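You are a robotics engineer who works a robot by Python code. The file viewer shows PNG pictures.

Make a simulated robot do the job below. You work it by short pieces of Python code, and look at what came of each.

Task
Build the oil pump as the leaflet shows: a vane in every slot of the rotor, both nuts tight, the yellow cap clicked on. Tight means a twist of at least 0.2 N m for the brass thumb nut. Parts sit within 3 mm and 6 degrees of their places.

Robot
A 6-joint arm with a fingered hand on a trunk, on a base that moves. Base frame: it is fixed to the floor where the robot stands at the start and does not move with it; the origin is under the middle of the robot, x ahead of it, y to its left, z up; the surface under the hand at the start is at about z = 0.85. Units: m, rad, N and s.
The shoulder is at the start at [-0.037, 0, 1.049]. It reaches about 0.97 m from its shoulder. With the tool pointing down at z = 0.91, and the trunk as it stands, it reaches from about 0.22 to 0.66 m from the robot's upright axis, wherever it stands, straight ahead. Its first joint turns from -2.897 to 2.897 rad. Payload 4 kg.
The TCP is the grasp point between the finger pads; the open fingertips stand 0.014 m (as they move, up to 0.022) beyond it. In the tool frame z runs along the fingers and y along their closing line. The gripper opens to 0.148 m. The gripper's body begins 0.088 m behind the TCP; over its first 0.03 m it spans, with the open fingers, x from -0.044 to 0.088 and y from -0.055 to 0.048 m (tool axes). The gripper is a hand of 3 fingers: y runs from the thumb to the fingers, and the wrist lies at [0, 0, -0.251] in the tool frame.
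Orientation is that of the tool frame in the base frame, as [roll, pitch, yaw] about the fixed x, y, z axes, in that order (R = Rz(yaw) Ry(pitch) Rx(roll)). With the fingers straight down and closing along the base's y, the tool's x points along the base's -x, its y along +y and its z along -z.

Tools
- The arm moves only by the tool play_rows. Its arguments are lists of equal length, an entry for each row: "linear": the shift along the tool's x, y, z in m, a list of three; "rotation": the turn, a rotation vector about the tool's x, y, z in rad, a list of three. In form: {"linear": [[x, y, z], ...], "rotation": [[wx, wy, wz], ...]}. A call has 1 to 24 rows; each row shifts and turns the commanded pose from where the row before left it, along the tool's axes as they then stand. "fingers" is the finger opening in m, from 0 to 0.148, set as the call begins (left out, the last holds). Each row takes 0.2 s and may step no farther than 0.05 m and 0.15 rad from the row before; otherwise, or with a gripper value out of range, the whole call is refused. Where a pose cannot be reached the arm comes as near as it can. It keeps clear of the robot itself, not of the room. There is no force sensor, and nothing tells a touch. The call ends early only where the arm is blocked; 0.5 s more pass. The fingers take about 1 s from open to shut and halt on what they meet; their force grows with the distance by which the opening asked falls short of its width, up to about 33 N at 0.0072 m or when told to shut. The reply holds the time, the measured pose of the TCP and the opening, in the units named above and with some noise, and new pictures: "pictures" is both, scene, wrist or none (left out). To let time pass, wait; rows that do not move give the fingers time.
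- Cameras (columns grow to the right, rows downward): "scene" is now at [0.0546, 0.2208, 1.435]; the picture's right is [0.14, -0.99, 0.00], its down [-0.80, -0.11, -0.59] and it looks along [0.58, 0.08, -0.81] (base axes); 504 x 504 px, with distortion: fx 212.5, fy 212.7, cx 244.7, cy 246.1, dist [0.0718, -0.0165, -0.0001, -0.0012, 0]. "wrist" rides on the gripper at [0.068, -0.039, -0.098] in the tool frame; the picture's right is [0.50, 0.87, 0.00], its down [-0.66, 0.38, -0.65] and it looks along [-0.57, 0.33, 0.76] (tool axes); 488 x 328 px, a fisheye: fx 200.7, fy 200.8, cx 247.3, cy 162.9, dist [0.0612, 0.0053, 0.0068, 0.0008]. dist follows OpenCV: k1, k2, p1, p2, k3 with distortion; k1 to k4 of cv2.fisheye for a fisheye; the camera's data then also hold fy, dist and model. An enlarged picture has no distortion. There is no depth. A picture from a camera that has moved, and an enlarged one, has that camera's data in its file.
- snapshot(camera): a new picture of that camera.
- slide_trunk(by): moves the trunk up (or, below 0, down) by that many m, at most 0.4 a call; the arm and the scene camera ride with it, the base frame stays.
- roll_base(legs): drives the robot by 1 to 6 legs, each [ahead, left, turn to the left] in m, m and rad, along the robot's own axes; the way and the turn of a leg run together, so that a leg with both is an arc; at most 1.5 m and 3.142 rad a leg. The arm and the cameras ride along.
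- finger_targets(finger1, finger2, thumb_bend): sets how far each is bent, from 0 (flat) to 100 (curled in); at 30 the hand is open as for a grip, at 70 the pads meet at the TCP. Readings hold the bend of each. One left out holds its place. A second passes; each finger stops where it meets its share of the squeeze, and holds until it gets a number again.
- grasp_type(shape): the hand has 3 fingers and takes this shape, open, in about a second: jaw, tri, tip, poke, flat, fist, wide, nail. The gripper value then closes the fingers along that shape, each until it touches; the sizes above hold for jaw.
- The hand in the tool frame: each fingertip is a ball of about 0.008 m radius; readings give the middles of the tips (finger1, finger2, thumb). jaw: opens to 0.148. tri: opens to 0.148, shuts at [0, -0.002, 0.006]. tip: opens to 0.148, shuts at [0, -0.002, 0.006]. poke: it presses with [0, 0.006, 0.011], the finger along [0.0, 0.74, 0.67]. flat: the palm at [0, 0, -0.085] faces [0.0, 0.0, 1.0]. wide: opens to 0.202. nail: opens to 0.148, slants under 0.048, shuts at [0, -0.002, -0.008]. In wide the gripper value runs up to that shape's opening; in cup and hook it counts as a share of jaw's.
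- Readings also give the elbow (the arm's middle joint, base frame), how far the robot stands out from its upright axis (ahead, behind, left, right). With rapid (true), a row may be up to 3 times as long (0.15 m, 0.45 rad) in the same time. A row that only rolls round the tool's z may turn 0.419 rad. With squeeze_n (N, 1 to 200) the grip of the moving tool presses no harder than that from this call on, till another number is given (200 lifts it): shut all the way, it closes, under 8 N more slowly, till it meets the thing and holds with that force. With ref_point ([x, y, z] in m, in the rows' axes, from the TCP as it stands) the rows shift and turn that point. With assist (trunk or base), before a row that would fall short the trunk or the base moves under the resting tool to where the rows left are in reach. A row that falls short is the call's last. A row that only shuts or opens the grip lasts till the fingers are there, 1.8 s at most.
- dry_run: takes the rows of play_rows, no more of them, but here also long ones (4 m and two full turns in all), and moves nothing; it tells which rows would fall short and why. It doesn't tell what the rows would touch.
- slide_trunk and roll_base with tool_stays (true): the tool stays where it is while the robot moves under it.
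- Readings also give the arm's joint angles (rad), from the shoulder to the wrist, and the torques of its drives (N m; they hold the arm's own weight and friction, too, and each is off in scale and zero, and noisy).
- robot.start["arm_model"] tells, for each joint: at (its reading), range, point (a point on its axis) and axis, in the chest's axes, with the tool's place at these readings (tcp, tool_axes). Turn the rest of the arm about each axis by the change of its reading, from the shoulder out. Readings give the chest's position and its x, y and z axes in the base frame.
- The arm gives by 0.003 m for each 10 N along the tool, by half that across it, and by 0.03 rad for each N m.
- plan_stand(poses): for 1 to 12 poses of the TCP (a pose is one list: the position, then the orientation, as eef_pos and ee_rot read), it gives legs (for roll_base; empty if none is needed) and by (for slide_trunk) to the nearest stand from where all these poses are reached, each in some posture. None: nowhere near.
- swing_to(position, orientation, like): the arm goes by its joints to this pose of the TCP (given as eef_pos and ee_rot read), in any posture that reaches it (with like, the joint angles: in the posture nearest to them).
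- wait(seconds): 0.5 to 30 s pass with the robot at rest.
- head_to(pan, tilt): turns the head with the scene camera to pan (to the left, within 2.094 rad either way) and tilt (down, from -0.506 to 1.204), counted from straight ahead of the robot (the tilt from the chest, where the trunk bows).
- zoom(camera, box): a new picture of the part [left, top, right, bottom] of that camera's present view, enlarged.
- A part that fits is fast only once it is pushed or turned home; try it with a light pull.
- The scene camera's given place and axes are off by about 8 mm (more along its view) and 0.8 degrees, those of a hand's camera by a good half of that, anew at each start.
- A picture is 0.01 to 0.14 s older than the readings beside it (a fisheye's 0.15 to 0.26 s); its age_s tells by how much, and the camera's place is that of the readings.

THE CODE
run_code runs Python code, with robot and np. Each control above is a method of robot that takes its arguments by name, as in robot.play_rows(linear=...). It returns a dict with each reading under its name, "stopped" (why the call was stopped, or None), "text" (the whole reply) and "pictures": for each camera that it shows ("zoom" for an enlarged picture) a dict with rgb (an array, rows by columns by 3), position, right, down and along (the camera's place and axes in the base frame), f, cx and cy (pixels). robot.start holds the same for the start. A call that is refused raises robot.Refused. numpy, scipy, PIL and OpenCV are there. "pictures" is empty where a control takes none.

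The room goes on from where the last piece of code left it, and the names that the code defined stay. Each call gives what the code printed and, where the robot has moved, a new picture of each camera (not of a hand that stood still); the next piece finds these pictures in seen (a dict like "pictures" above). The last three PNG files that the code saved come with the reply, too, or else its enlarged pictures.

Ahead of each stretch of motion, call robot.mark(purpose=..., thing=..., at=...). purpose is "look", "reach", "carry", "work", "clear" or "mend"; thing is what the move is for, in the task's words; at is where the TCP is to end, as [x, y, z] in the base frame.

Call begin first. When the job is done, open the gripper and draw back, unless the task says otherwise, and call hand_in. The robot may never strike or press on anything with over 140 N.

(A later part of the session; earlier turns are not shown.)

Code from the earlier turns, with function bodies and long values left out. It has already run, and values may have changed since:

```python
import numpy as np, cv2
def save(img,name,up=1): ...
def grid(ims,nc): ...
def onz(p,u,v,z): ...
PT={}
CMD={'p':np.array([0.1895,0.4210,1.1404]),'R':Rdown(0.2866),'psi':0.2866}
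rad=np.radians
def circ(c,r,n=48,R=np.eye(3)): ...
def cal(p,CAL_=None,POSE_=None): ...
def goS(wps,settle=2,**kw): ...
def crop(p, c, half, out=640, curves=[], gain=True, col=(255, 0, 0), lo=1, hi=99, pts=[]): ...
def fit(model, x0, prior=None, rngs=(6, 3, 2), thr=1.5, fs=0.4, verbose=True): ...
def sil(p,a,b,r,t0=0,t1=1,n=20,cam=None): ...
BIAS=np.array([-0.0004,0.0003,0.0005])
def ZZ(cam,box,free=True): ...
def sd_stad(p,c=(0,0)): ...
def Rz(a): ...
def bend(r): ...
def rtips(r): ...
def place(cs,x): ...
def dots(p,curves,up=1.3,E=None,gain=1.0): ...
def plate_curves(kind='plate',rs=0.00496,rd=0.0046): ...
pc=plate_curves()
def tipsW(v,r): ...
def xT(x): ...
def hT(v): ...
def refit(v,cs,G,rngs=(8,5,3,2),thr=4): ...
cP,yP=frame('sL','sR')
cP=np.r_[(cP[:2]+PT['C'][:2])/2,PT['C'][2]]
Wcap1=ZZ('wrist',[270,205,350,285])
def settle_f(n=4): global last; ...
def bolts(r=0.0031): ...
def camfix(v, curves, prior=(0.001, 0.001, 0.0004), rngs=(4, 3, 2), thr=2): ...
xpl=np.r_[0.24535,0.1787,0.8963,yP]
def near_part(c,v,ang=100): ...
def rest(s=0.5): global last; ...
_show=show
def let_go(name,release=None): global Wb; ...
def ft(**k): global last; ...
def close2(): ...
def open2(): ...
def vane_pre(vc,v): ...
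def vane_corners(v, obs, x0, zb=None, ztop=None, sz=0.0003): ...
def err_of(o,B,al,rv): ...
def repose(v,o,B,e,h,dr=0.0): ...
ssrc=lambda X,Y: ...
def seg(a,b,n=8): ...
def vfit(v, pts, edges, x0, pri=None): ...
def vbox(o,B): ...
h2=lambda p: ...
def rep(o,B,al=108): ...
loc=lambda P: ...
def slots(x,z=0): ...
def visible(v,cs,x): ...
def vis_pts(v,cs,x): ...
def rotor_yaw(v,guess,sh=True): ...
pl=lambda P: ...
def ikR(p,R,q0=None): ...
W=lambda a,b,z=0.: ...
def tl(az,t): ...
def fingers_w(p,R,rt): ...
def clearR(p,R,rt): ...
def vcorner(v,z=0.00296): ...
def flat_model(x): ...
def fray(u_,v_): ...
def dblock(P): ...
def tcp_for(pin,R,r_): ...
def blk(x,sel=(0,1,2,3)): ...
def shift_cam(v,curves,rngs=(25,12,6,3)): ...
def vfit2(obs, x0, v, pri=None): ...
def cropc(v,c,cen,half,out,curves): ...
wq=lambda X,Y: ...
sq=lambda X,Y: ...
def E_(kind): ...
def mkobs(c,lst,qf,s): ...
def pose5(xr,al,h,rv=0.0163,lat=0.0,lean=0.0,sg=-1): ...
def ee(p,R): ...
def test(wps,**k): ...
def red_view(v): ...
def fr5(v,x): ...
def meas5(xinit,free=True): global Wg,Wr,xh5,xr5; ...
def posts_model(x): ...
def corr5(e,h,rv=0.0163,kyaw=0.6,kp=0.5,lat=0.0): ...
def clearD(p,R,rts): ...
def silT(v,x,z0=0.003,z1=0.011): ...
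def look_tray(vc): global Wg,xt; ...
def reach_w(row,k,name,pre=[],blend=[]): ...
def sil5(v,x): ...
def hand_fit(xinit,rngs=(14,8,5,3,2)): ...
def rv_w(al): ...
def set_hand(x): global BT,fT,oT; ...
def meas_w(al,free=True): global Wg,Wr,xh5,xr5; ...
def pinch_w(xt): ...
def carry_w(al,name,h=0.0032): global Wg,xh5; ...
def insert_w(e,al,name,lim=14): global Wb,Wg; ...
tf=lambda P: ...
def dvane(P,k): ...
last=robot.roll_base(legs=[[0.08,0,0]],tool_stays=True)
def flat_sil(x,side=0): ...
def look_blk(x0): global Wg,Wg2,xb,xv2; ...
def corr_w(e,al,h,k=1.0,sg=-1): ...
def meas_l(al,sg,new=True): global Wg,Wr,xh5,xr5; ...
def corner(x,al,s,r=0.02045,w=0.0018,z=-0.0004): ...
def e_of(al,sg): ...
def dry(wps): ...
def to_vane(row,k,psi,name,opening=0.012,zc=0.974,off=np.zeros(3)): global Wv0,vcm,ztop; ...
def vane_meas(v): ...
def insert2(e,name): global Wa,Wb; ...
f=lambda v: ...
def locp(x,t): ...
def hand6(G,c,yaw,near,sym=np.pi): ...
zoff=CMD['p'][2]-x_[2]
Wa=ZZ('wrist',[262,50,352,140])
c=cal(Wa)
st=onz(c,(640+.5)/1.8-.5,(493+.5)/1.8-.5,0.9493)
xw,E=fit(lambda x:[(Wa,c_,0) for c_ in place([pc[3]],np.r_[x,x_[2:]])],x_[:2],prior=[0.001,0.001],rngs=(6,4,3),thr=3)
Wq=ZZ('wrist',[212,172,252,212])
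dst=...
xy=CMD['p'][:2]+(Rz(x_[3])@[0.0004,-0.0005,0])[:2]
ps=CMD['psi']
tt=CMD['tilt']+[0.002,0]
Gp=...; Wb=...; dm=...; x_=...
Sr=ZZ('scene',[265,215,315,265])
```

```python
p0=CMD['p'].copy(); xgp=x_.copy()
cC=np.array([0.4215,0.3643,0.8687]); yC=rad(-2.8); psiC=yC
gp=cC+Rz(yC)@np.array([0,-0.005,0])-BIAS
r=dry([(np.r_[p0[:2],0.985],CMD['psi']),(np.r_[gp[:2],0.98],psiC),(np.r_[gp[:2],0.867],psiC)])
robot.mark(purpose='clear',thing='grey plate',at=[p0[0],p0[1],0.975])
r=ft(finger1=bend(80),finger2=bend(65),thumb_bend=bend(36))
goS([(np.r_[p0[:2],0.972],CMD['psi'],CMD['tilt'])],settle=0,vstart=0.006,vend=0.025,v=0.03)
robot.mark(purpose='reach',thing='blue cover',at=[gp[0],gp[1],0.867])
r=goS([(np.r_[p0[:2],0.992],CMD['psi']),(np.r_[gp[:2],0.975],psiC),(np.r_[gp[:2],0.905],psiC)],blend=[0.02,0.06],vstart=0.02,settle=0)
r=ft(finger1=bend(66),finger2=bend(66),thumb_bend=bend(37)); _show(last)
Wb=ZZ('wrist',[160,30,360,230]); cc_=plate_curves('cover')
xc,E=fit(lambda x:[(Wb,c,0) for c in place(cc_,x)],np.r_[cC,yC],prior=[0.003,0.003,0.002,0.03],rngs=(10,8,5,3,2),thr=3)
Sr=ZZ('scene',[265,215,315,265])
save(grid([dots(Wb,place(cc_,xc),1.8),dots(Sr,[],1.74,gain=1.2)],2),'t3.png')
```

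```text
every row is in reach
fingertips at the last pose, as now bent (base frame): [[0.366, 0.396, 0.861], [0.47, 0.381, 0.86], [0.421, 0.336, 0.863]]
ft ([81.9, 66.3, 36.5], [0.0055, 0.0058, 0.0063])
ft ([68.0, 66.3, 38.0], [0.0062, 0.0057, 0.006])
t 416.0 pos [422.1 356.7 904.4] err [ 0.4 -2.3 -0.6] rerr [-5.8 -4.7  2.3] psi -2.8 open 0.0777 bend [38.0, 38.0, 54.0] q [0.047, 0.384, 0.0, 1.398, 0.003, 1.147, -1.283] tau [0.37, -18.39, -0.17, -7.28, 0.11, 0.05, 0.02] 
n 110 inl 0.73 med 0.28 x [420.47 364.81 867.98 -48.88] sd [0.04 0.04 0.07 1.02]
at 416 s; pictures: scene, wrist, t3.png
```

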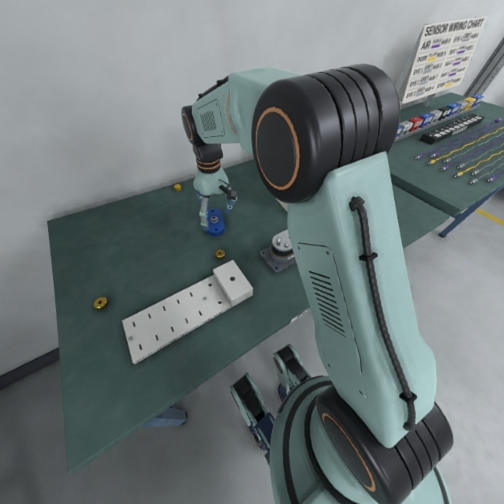

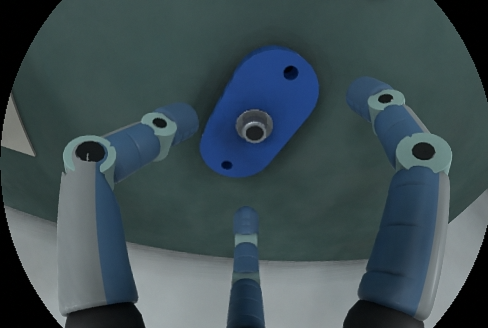

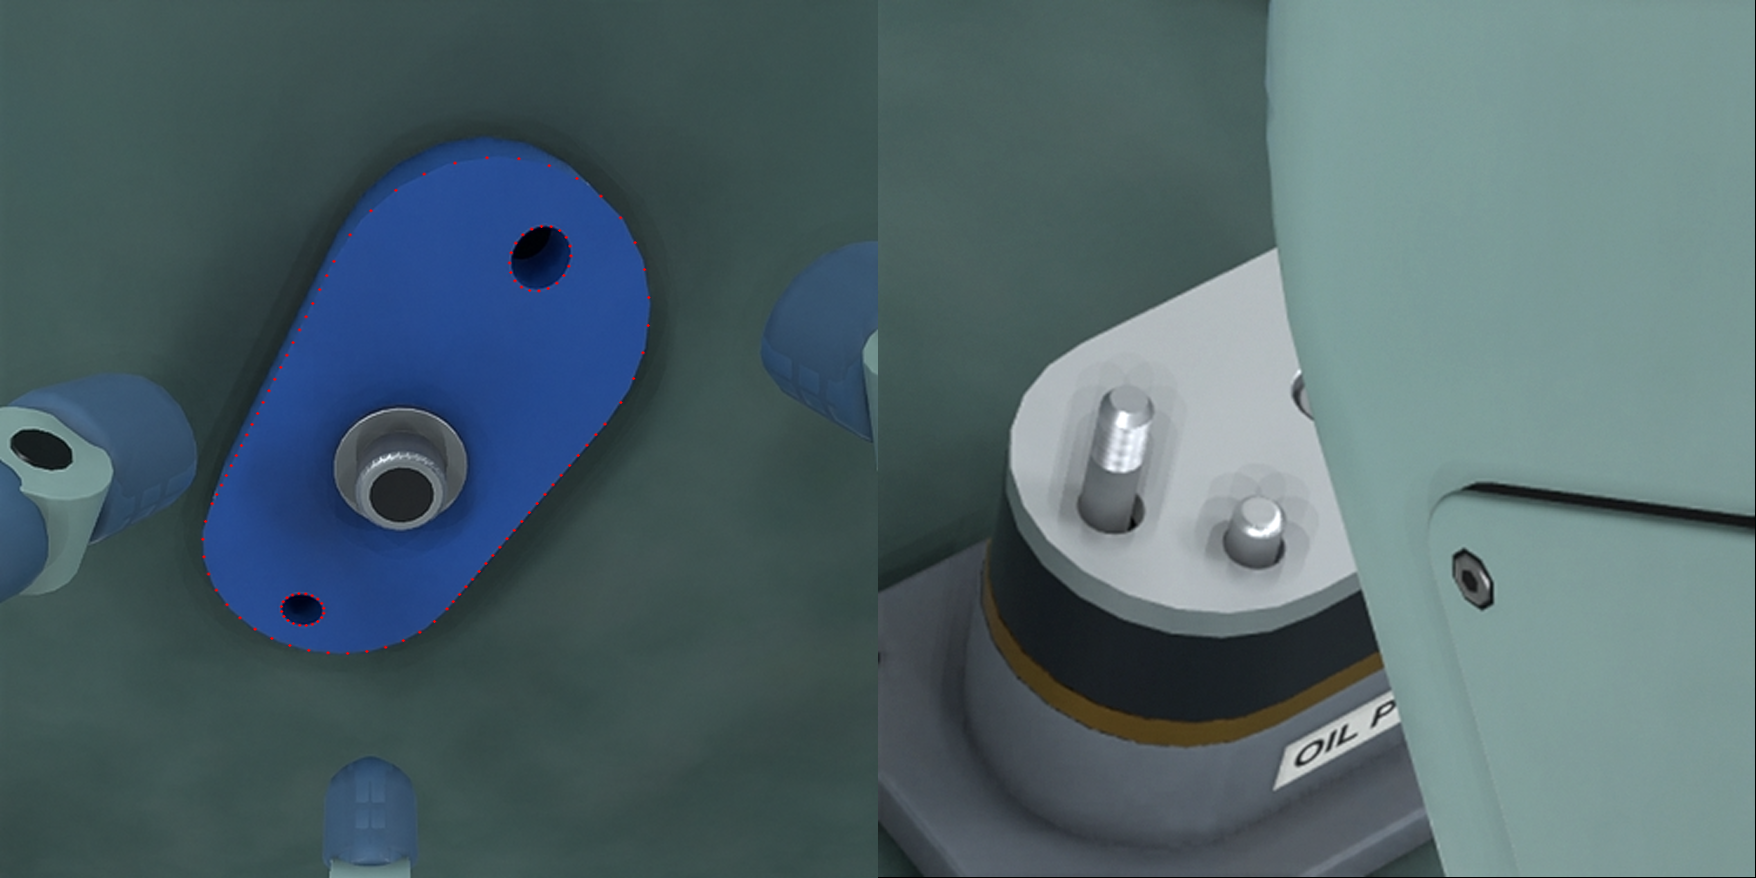

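```python
b_=Wb['tp']-CMD['p']; print(b_*1e3)
gp=xc[:3]+Rz(xc[3])@np.array([0,-0.005,0])-b_; psiC=xc[3]
r=goS([(np.r_[gp[:2],0.89],psiC),(np.r_[gp[:2],0.8675],psiC)],v=0.012,vstart=0.006,vend=0.004,settle=0,blend=0.01,squeeze_n=33); _show(r)
r=ft(finger1=bend(50.5),finger2=bend(50.5),thumb_bend=bend(27)); settle_f()
Wb=ZZ('wrist',[150,50,370,270])
xc2,E=fit(lambda x:[(Wb,c,0) for c in place(cc_,x)],np.r_[xc,0,0],prior=[0.004,0.004,0.002,0.05,0.02,0.02],rngs=(20,14,8,5,3,2),thr=3)
tp=tipsW(Wb,last); L=np.array([locp(xc2,t) for t in tp]); print(L,sd_stad(L[:,:2])[0],(Wb['tp']-CMD['p'])*1e3); _show(last)
save(dots(Wb,place(cc_,xc2),1.8,gain=1.3),'t3.png')
```

```text
[ 0.598  -1.0874 -0.1634]
t 417.1 pos [420.5 359.7 866.6] err [ 0.9 -1.2 -0.9] rerr [-6.9 -5.7  2.3] psi -2.8 open 0.0772 bend [38.0, 38.0, 54.0] q [0.042, 0.417, 0.0, 1.454, 0.002, 1.058, -1.279] tau [0.27, -19.11, -0.22, -6.69, 0.08, -0.02, 0.05] 
ft ([57.8, 57.3, 29.7], [0.006, 0.0058, 0.0059])
([57.8, 57.8, 29.7], [0.006, 0.0057, 0.0059])
([57.8, 57.8, 29.7], [0.006, 0.0057, 0.0059])
n 113 inl 0.7 med 0.24 x [420.78 365.74 868.12 -52.61   6.7    4.78] sd [0.04 0.03 0.11 1.77 3.39 2.04]
[[-49.2  24.6  -7.1]
 [ 48.7  25.   -6.6]
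 [  0.4 -35.6  -6.7]] [4.1361 4.1042 6.6   ] [ 0.6621 -1.0501 -0.2918]
t 419.3 pos [420.4 359.4 866.3] err [ 0.8 -1.5 -1.2] rerr [-4.7 -2.8  3.3] psi -2.8 open 0.0627 bend [43.0, 43.0, 59.0] q [0.042, 0.417, 0.0, 1.456, 0.002, 1.056, -1.279] tau [0.13, -18.94, -0.18, -7.21, 0.16, 0.01, 0.0]
at 419 s; pictures: scene, wrist, t3.png
```

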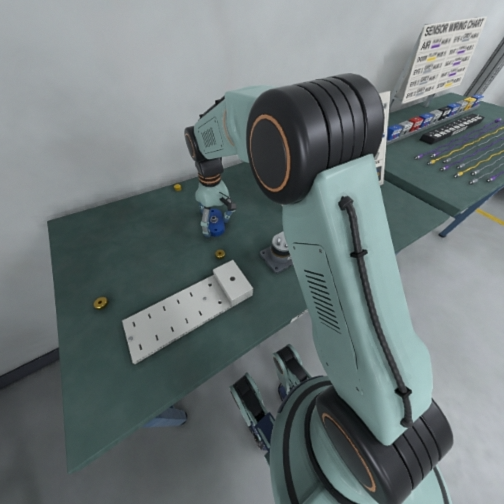

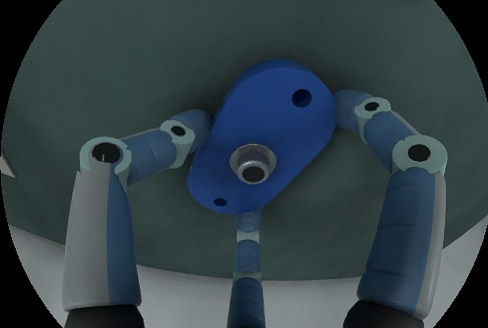

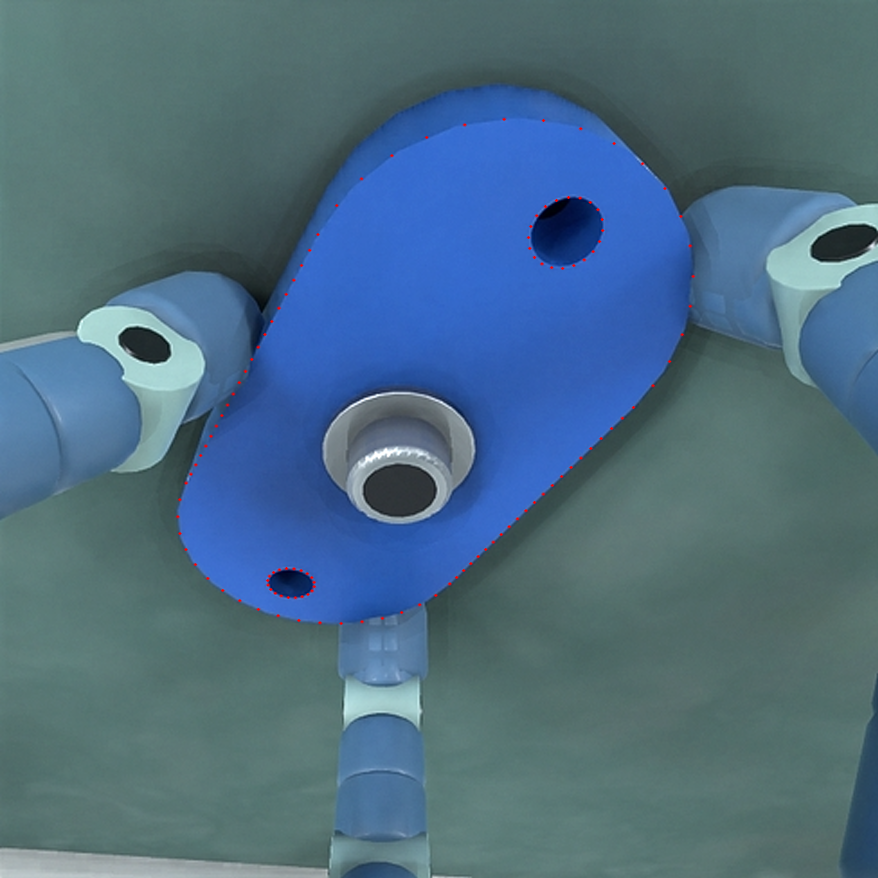

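```python
Wcov2=Wb; xcov2=xc2.copy()
Gc=np.linalg.inv(hT(Wb))@xT(np.r_[xc2[:4],0.003,0.002]); p0=CMD['p'].copy()
tp_,ps,tt=hand6(Gc,np.r_[cP[:2],0.9422],yP,rad(-70))
robot.mark(purpose='carry',thing='blue cover',at=tp_.tolist())
r=goS([(p0+[0,0,0.016],psiC)],v=0.006,vstart=0.003,settle=0); rest(0.5); _show(last); print(rtips(last))
Wb=ZZ('wrist',[150,50,370,270]); x_,Gc2,dm=refit(Wb,cc_,Gc,thr=3)
if dm<0.002:
    Gc=Gc2
    tp_,ps,tt=hand6(Gc,np.r_[cP[:2]+[-0.0003,-0.0002],0.9730],yP,rad(-70)); tp_=tp_-BIAS; print(np.degrees(ps),tt)
    r=goS([(np.r_[p0[:2],0.998],psiC),(np.r_[tp_[:2],0.998],ps,tt),(tp_,ps,tt)],v=0.03,acc=0.008,blend=[0.08,0.02],vend=0.005,settle=0); rest(0.6); _show(last); print(rtips(last))
    Wb=ZZ('wrist',[150,50,370,270]); x_,Gc,dm=refit(Wb,cc_,Gc,thr=3)
Wa=ZZ('wrist',[160,0,360,200]); Sr=ZZ('scene',[258,205,320,267])
save(grid([dots(Wa,place(cc_,x_)+bolts(),1.8,gain=1.2),dots(Sr,place(cc_,x_)+bolts(),1.74,gain=1.2)],2),'t3.png')
```

```text
t 420.8 pos [421.3 360.4 882.9] err [ 1.7 -0.5 -0.6] rerr [-3.8 -3.8  1.3] psi -2.8 open 0.0628 bend [43.0, 43.0, 59.0] q [0.042, 0.4, 0.0, 1.436, 0.002, 1.093, -1.279] tau [0.35, -19.8, -0.22, -7.9, 0.08, 0.03, 0.03] 
([57.8, 57.8, 29.7], [0.006, 0.0057, 0.0059])
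n 111 inl 0.69 med 0.21 x [421.33 366.18 884.01 -53.99   7.4    3.07] sd [0.04 0.03 0.11 1.74 3.35 2.07]
moved in hand mm [ 0.03  0.04 -0.26] mrad [ 4.4  2.1 -1.3]
-72.78661643474052 [-0.0097  0.0076]
t 424.7 pos [241.2 174.8 973.6] err [ 1.2 -1.6  1.7] rerr [-5.6 -5.4 -2.2] psi -72.8 open 0.0627 bend [43.0, 43.0, 59.0] q [0.469, -0.152, 0.0, 2.0, 0.089, 1.108, -0.515] tau [0.9, -9.81, -0.26, -8.04, 0.1, 0.05, 0.01] 
([58.6, 57.8, 29.7], [0.0058, 0.0057, 0.0059])
n 111 inl 0.68 med 0.23 x [  246.71   177.55   973.15 -1280.76    -3.07    -5.08] sd [0.04 0.04 0.11 1.62 1.37 3.56]
moved in hand mm [ 0.13  0.08 -0.22] mrad [ 0.9  0.1 -3.9]
at 425 s; pictures: scene, wrist, t3.png
```

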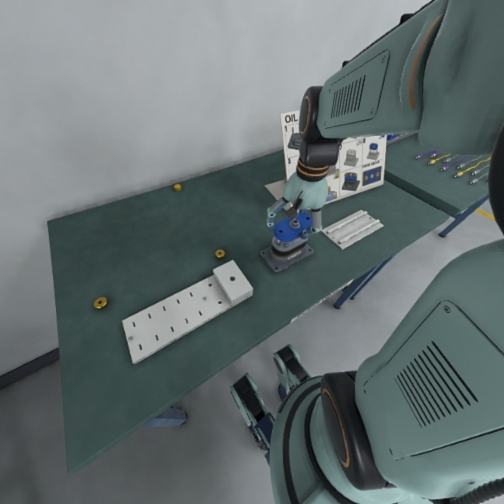

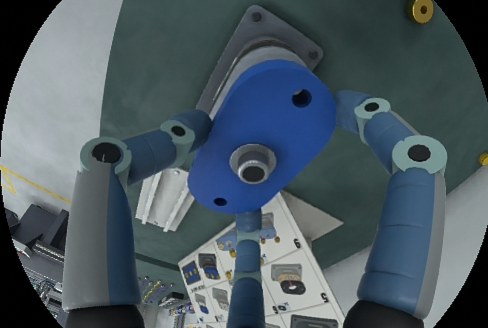

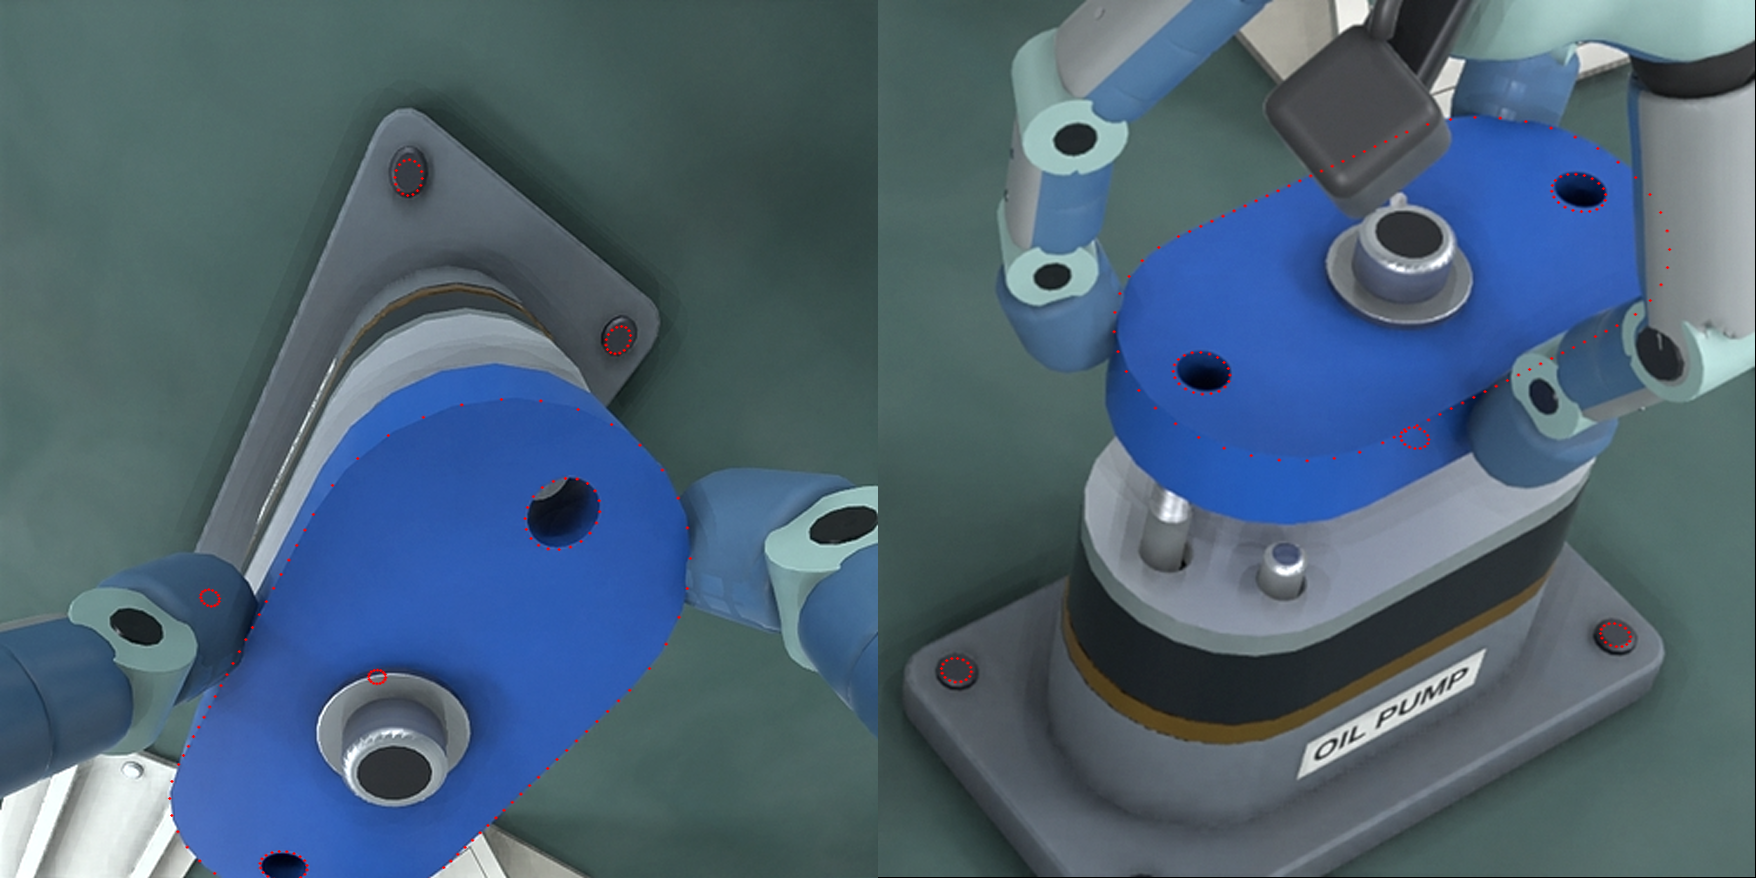

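```python
dW=camfix(Wa,bolts()[:1]+[near_part(place(pc[:1],xpl)[0],Wa,50)],prior=(0.001,0.001,0.0005))
dS=camfix(Sr,bolts()[:1]+bolts()[3:]+[near_part(place(pc[:1],xpl)[0],Sr,70)],rngs=(5,3,2))
xs,E=fit(lambda x:[(Sr,c,0) for c in place(cc_,x)],x_,prior=[0.003,0.003,0.0002,0.03,0.004,0.004],rngs=(4,3,2),thr=3)
print('raw',(x_[:2]-cP[:2])*1e3-[0.7,0.4],'wrist',(x_[:2]-dW[:2]-cP[:2])*1e3-[1.55,1.05],(x_[3]+np.pi-yP)*1e3,'scene',(xs[:2]-dS[:2]-cP[:2])*1e3-[0,0.75],(xs[3]+np.pi-yP)*1e3)
Wcap2=ZZ('wrist',[448,130,488,190]); Wnut=ZZ('wrist',[395,0,445,40]); Scap=ZZ('scene',[160,170,196,206]); Sn1=ZZ('scene',[202,236,238,272]); Sn2=ZZ('scene',[82,284,118,320])
f=lambda v:cv2.resize(v['rgb'],(600,600),interpolation=cv2.INTER_CUBIC)
save(np.vstack([np.hstack([f(Wcap2),f(Wnut),f(Wcap1)]),np.hstack([f(Scap),f(Sn1),f(Sn2)])]),'t3.png')
```

```text
n 28 inl 0.64 med 0.3 x [-1.46 -0.59 -0.09] sd [0.06 0.08 0.35]
n 45 inl 0.71 med 0.16 x [ 0.81 -0.91  0.06] sd [0.24 0.15 0.37]
n 83 inl 0.69 med 0.3 x [  247.33   176.88   973.09 -1272.17    -1.37     0.55] sd [0.17 0.11 0.19 1.35 1.15 1.67]
raw [ 0.3086 -1.2878] wrist [ 0.923  -1.3434] -4.205642172721014 scene [ 0.8176 -1.3946] 4.384165557869801
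at 425 s; pictures: t3.png
```

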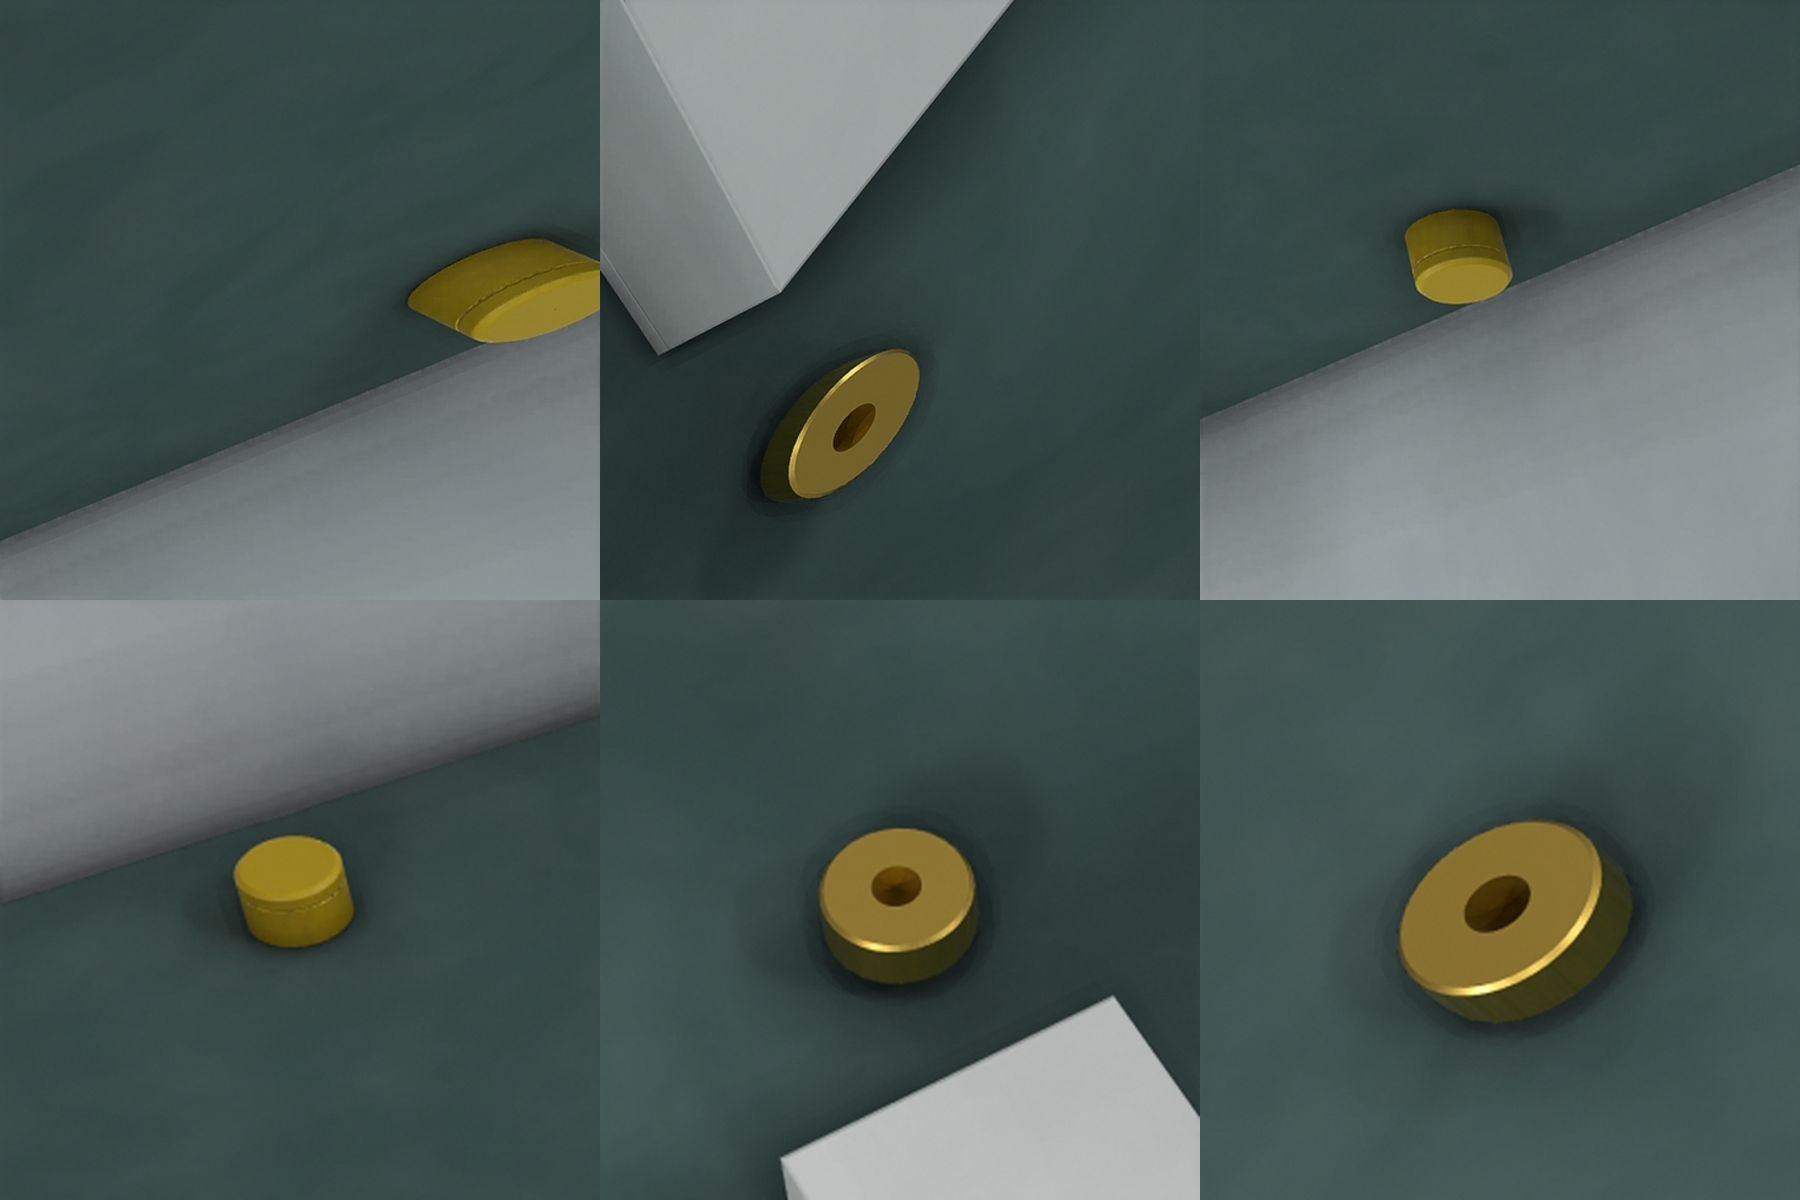

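```python
xy=CMD['p'][:2]-[0.0007,-0.0012]; ps=CMD['psi']+0.002; tt=CMD['tilt']+[0.002,0.002]; zoff=CMD['p'][2]-x_[2]
r=goS([(np.r_[xy,0.9705+zoff],ps,tt),(np.r_[xy,0.956+zoff],ps,tt)],v=0.003,vstart=0.002,vend=0.003,blend=0.001,settle=0); rest(0.6); _show(last)
Wb=ZZ('wrist',[150,50,370,270]); x_,Gc,dm=refit(Wb,cc_,Gc,thr=3)
Wa=ZZ('wrist',[270,65,335,130]); Sr=ZZ('scene',[265,210,315,260])
save(grid([dots(Wa,[circ(PT['sL'],0.00265,16)],1.8,gain=1.5),dots(Sr,[],1.74,gain=1.2)],2),'t3.png')
```

```text
t 426.7 pos [239.6 176.8 954.7] err [ 0.3 -0.8 -0. ] rerr [-5.9  0.4 -1.3] psi -72.7 open 0.0627 bend [43.0, 43.0, 59.0] q [0.461, -0.133, 0.0, 2.03, 0.089, 1.066, -0.511] tau [1.01, -10.31, -0.29, -7.88, 0.09, 0.06, 0.02] 
n 113 inl 0.7 med 0.24 x [  245.47   178.33   955.5  -1278.88    -1.02    -1.07] sd [0.04 0.04 0.11 1.62 1.34 3.62]
moved in hand mm [ 0.03  0.01 -0.04] mrad [ 2.1 -0.4  0.5]
at 427 s; pictures: scene, wrist, t3.png
```

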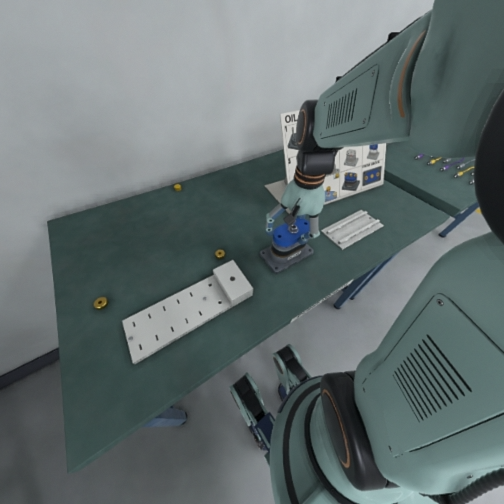

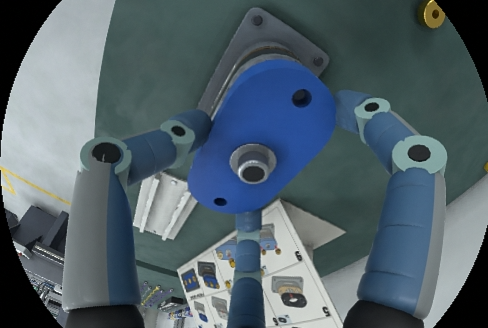

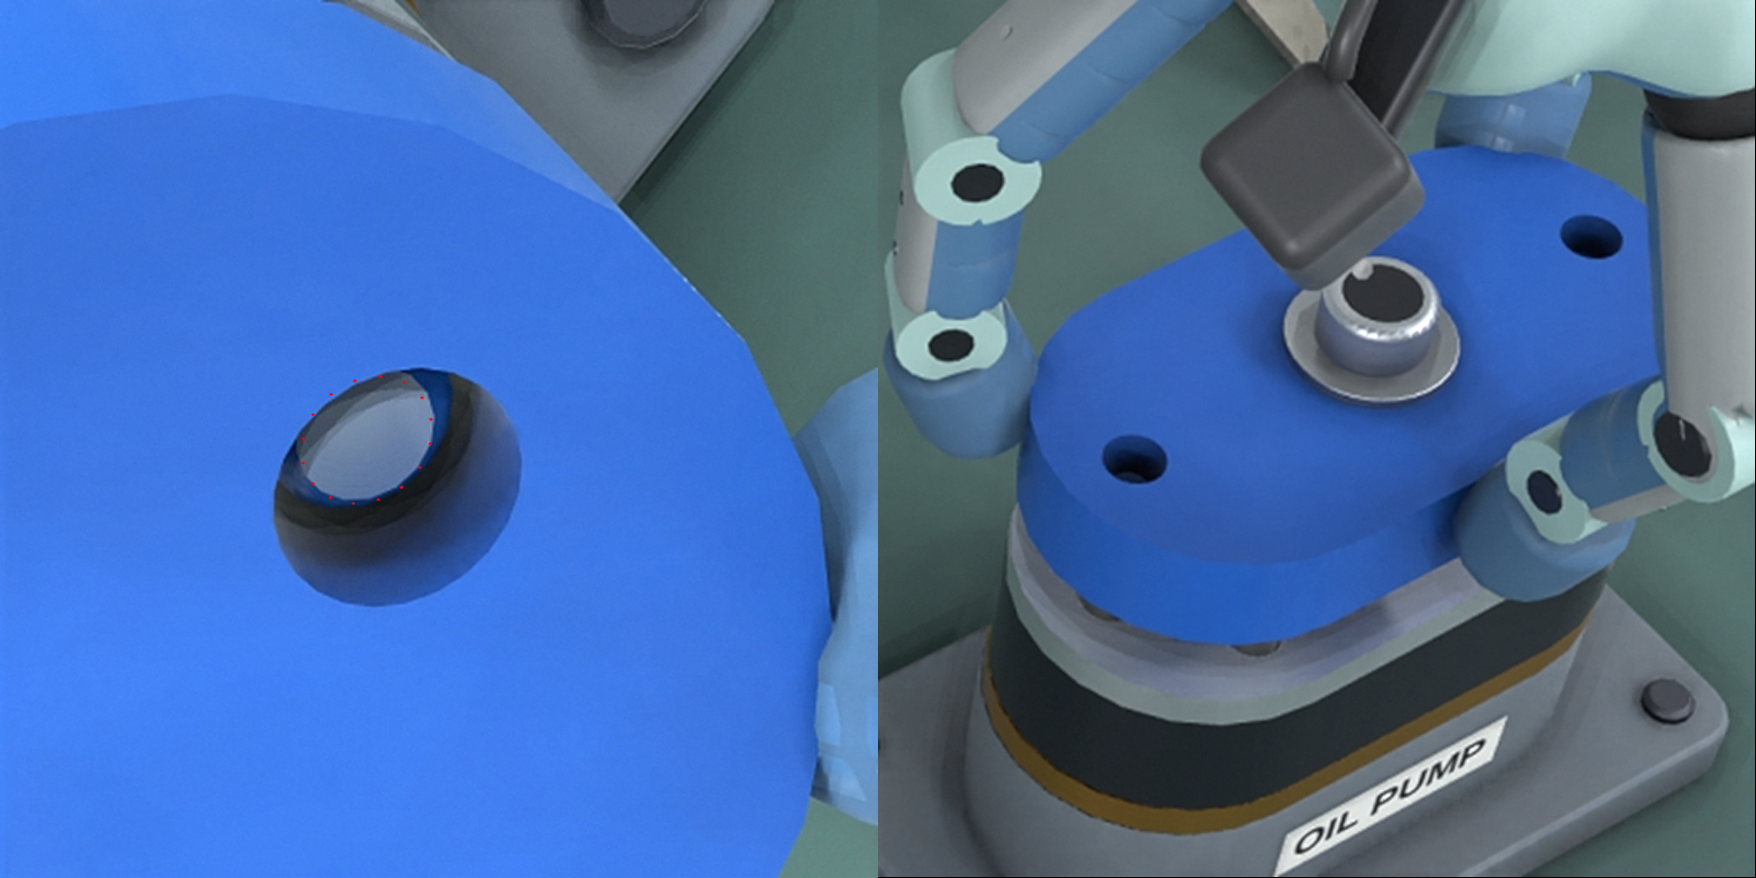

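```python
xy=CMD['p'][:2]+[0.0003,0.0003]
r=goS([(np.r_[xy,0.952+zoff],ps,tt),(np.r_[xy,0.9460+zoff],ps,tt)],v=0.003,vstart=0.002,vend=0.003,blend=0.001,settle=0); rest(0.5); _show(last)
Wb=ZZ('wrist',[150,50,370,270]); x_,Gc,dm=refit(Wb,cc_,Gc,thr=3)
if dm<0.001 and x_[2]<0.9475:
    r=goS([(np.r_[xy,CMD['p'][2]-(x_[2]-0.9412)],ps,tt)],v=0.002,vstart=0.002,vend=0.002,settle=0); rest(0.5); _show(last)
    Wb=ZZ('wrist',[150,50,370,270]); x_,Gc,dm=refit(Wb,cc_,Gc,thr=3)
Sr=ZZ('scene',[265,210,315,260])
save(grid([dots(Wb,place(cc_,x_),1.8,gain=1.2),dots(Sr,[],1.74,gain=1.2)],2),'t3.png')
```

```text
t 428.9 pos [242.  178.6 954.2] err [2.4 0.7 9.5] rerr [ -6.6 -17.8  -4.1] psi -72.7 open 0.0533 bend [48.0, 51.0, 59.0] q [0.457, -0.138, 0.0, 2.04, 0.093, 1.044, -0.506] tau [1.34, -0.69, -0.28, 0.65, -0.85, 0.54, -0.13] 
n 22 inl 0.64 med 0.32 x [  246.59   179.49   952.23 -1254.34    18.15   -57.63] sd [0.12 0.09 0.29 3.35 5.13 7.71]
moved in hand mm [ 0.16 -0.73  0.79] mrad [48.   5.1 26.3]
at 429 s; pictures: scene, wrist, t3.png
```

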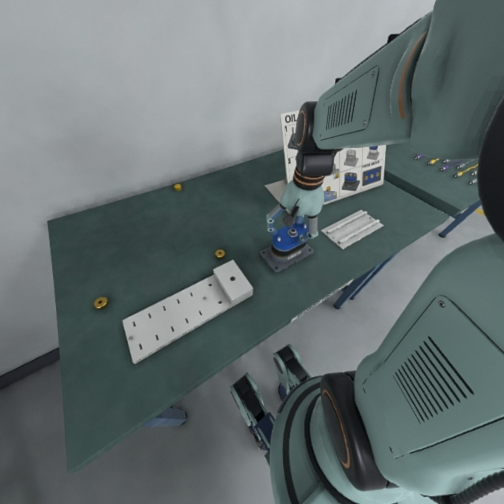

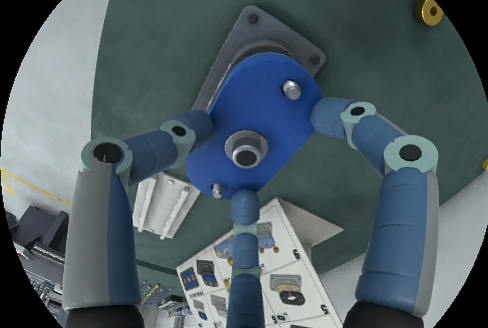

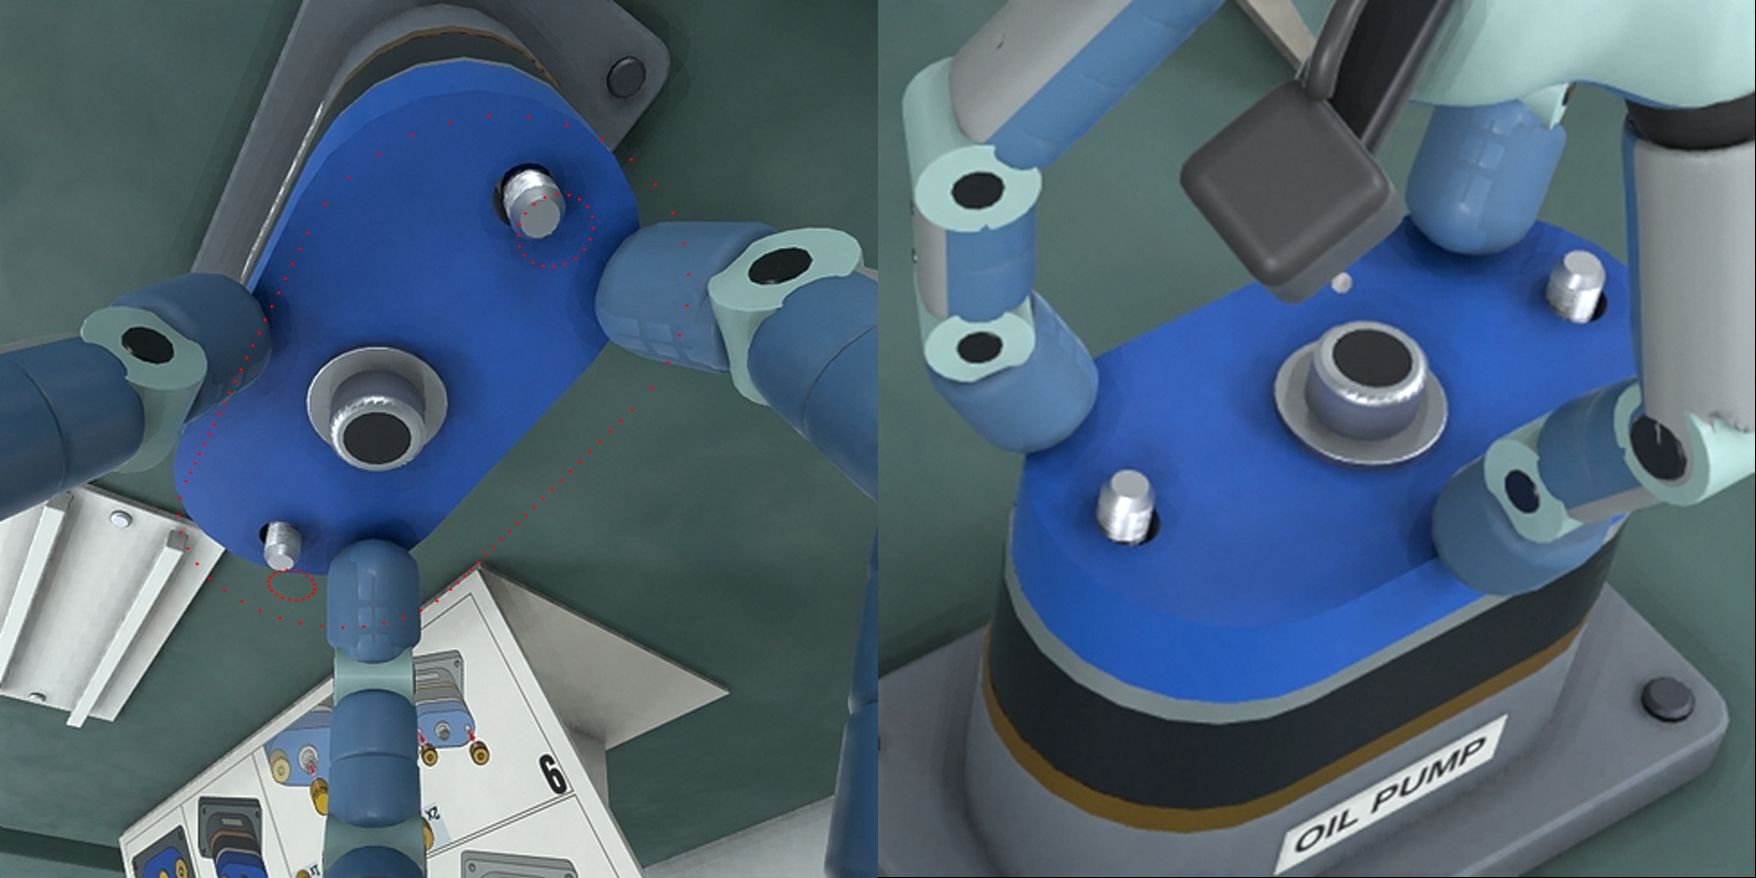

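```python
Wb=ZZ('wrist',[150,40,370,260],free=False)
xk,E=fit(lambda x:[(Wb,c,0) for c in place(cc_,x)],np.r_[cP[:2],0.9422,yP,0,0],prior=[0.003,0.003,0.003,0.03,0.02,0.02],rngs=(14,8,5,3,2),thr=3)
dS=camfix(Sr,bolts()[3:]+[near_part(place(pc[:1],xpl)[0],Sr,70)],rngs=(5,3,2))
xs,E=fit(lambda x:[(Sr,c+dS,0) for c in place(cc_,x)],np.r_[0.2459,0.1786,0.9422,yP,0,0],prior=[0.0002,0.0002,0.003,0.03,0.004,0.004],rngs=(6,4,3,2),thr=3)
print(PT['nut1'],PT['nut2'])
# nuts and cap from the head camera (shifted as the pump tells), bottom on the table
def cyl_curves(v,x,cam=None):
    c=np.r_[x[:2],0.8503]; R,H=x[2],x[3]; top=circ(c+[0,0,H-0.0006],R,36)[:-1]; bot=circ(c+[0,0,0.0005],R,36)[:-1]
    o=(cam or cal(v))['position']; a=np.arctan2(*(o-c)[1::-1]); t=np.linspace(-1.3,1.3,14)
    arc=lambda z,a0:c+np.stack([R*np.cos(a0+t),R*np.sin(a0+t),z+0*t],1)
    return [arc(0.0005,a),arc(H-0.0008,a+np.pi)]+sil(v,c,c+[0,0,H],R,0.2,0.8,5,cam)
res={}
for nm,v,px,x0 in (('n1',Sn1,(297,286),[0.012,0.011]),('n2',Sn2,(297,303),[0.012,0.011]),('cap',Scap,(289,266),[0.011,0.017])):
    p=onz(cal(v),px[0]*504/600,px[1]*504/600,0.8503+x0[1]); 
    x,E=fit(lambda x:[(v,c,0) for c in cyl_curves(v,x)],np.r_[p[:2],x0],prior=[0.004,0.004,0.002,0.004],rngs=(12,8,5,3),thr=1.5); res[nm]=x
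f=lambda v,x:crop(v,np.r_[x[:2],0.856],110,600,curves=cyl_curves(v,x),gain=False)[0]
save(np.hstack([f(Sn1,res['n1']),f(Sn2,res['n2']),f(Scap,res['cap'])]),'t4.png')
save(grid([dots(Wb,place(cc_,xk),1.8,gain=1.2),dots(Sr,[c+dS for c in place(cc_,xs)],1.74,gain=1.2)],2),'t3.png')
```

```text
n 82 inl 0.76 med 0.2 x [ 245.05  177.95  942.66 1867.84    7.17   20.82] sd [0.05 0.06 0.15 1.54 1.81 4.29]
n 31 inl 0.74 med 0.13 x [ 0.58 -0.61  0.1 ] sd [0.24 0.16 0.38]
n 58 inl 0.62 med 0.35 x [ 245.53  178.21  941.06 1867.26   -2.93   -2.43] sd [0.16 0.11 0.21 1.75 1.38 1.89]
[0.2857 0.3719 0.8654] [0.2124 0.6732 0.8657]
n 36 inl 0.64 med 0.39 x [288.5  371.48  13.21  11.7 ] sd [0.09 0.04 0.06 0.21]
n 33 inl 0.67 med 0.36 x [214.74 675.02  13.08  12.09] sd [0.05 0.04 0.04 0.12]
n 38 inl 0.92 med 0.14 x [638.49 467.    11.97  13.9 ] sd [0.08 0.03 0.03 0.1 ]
at 429 s; pictures: t4.png, t3.png
```

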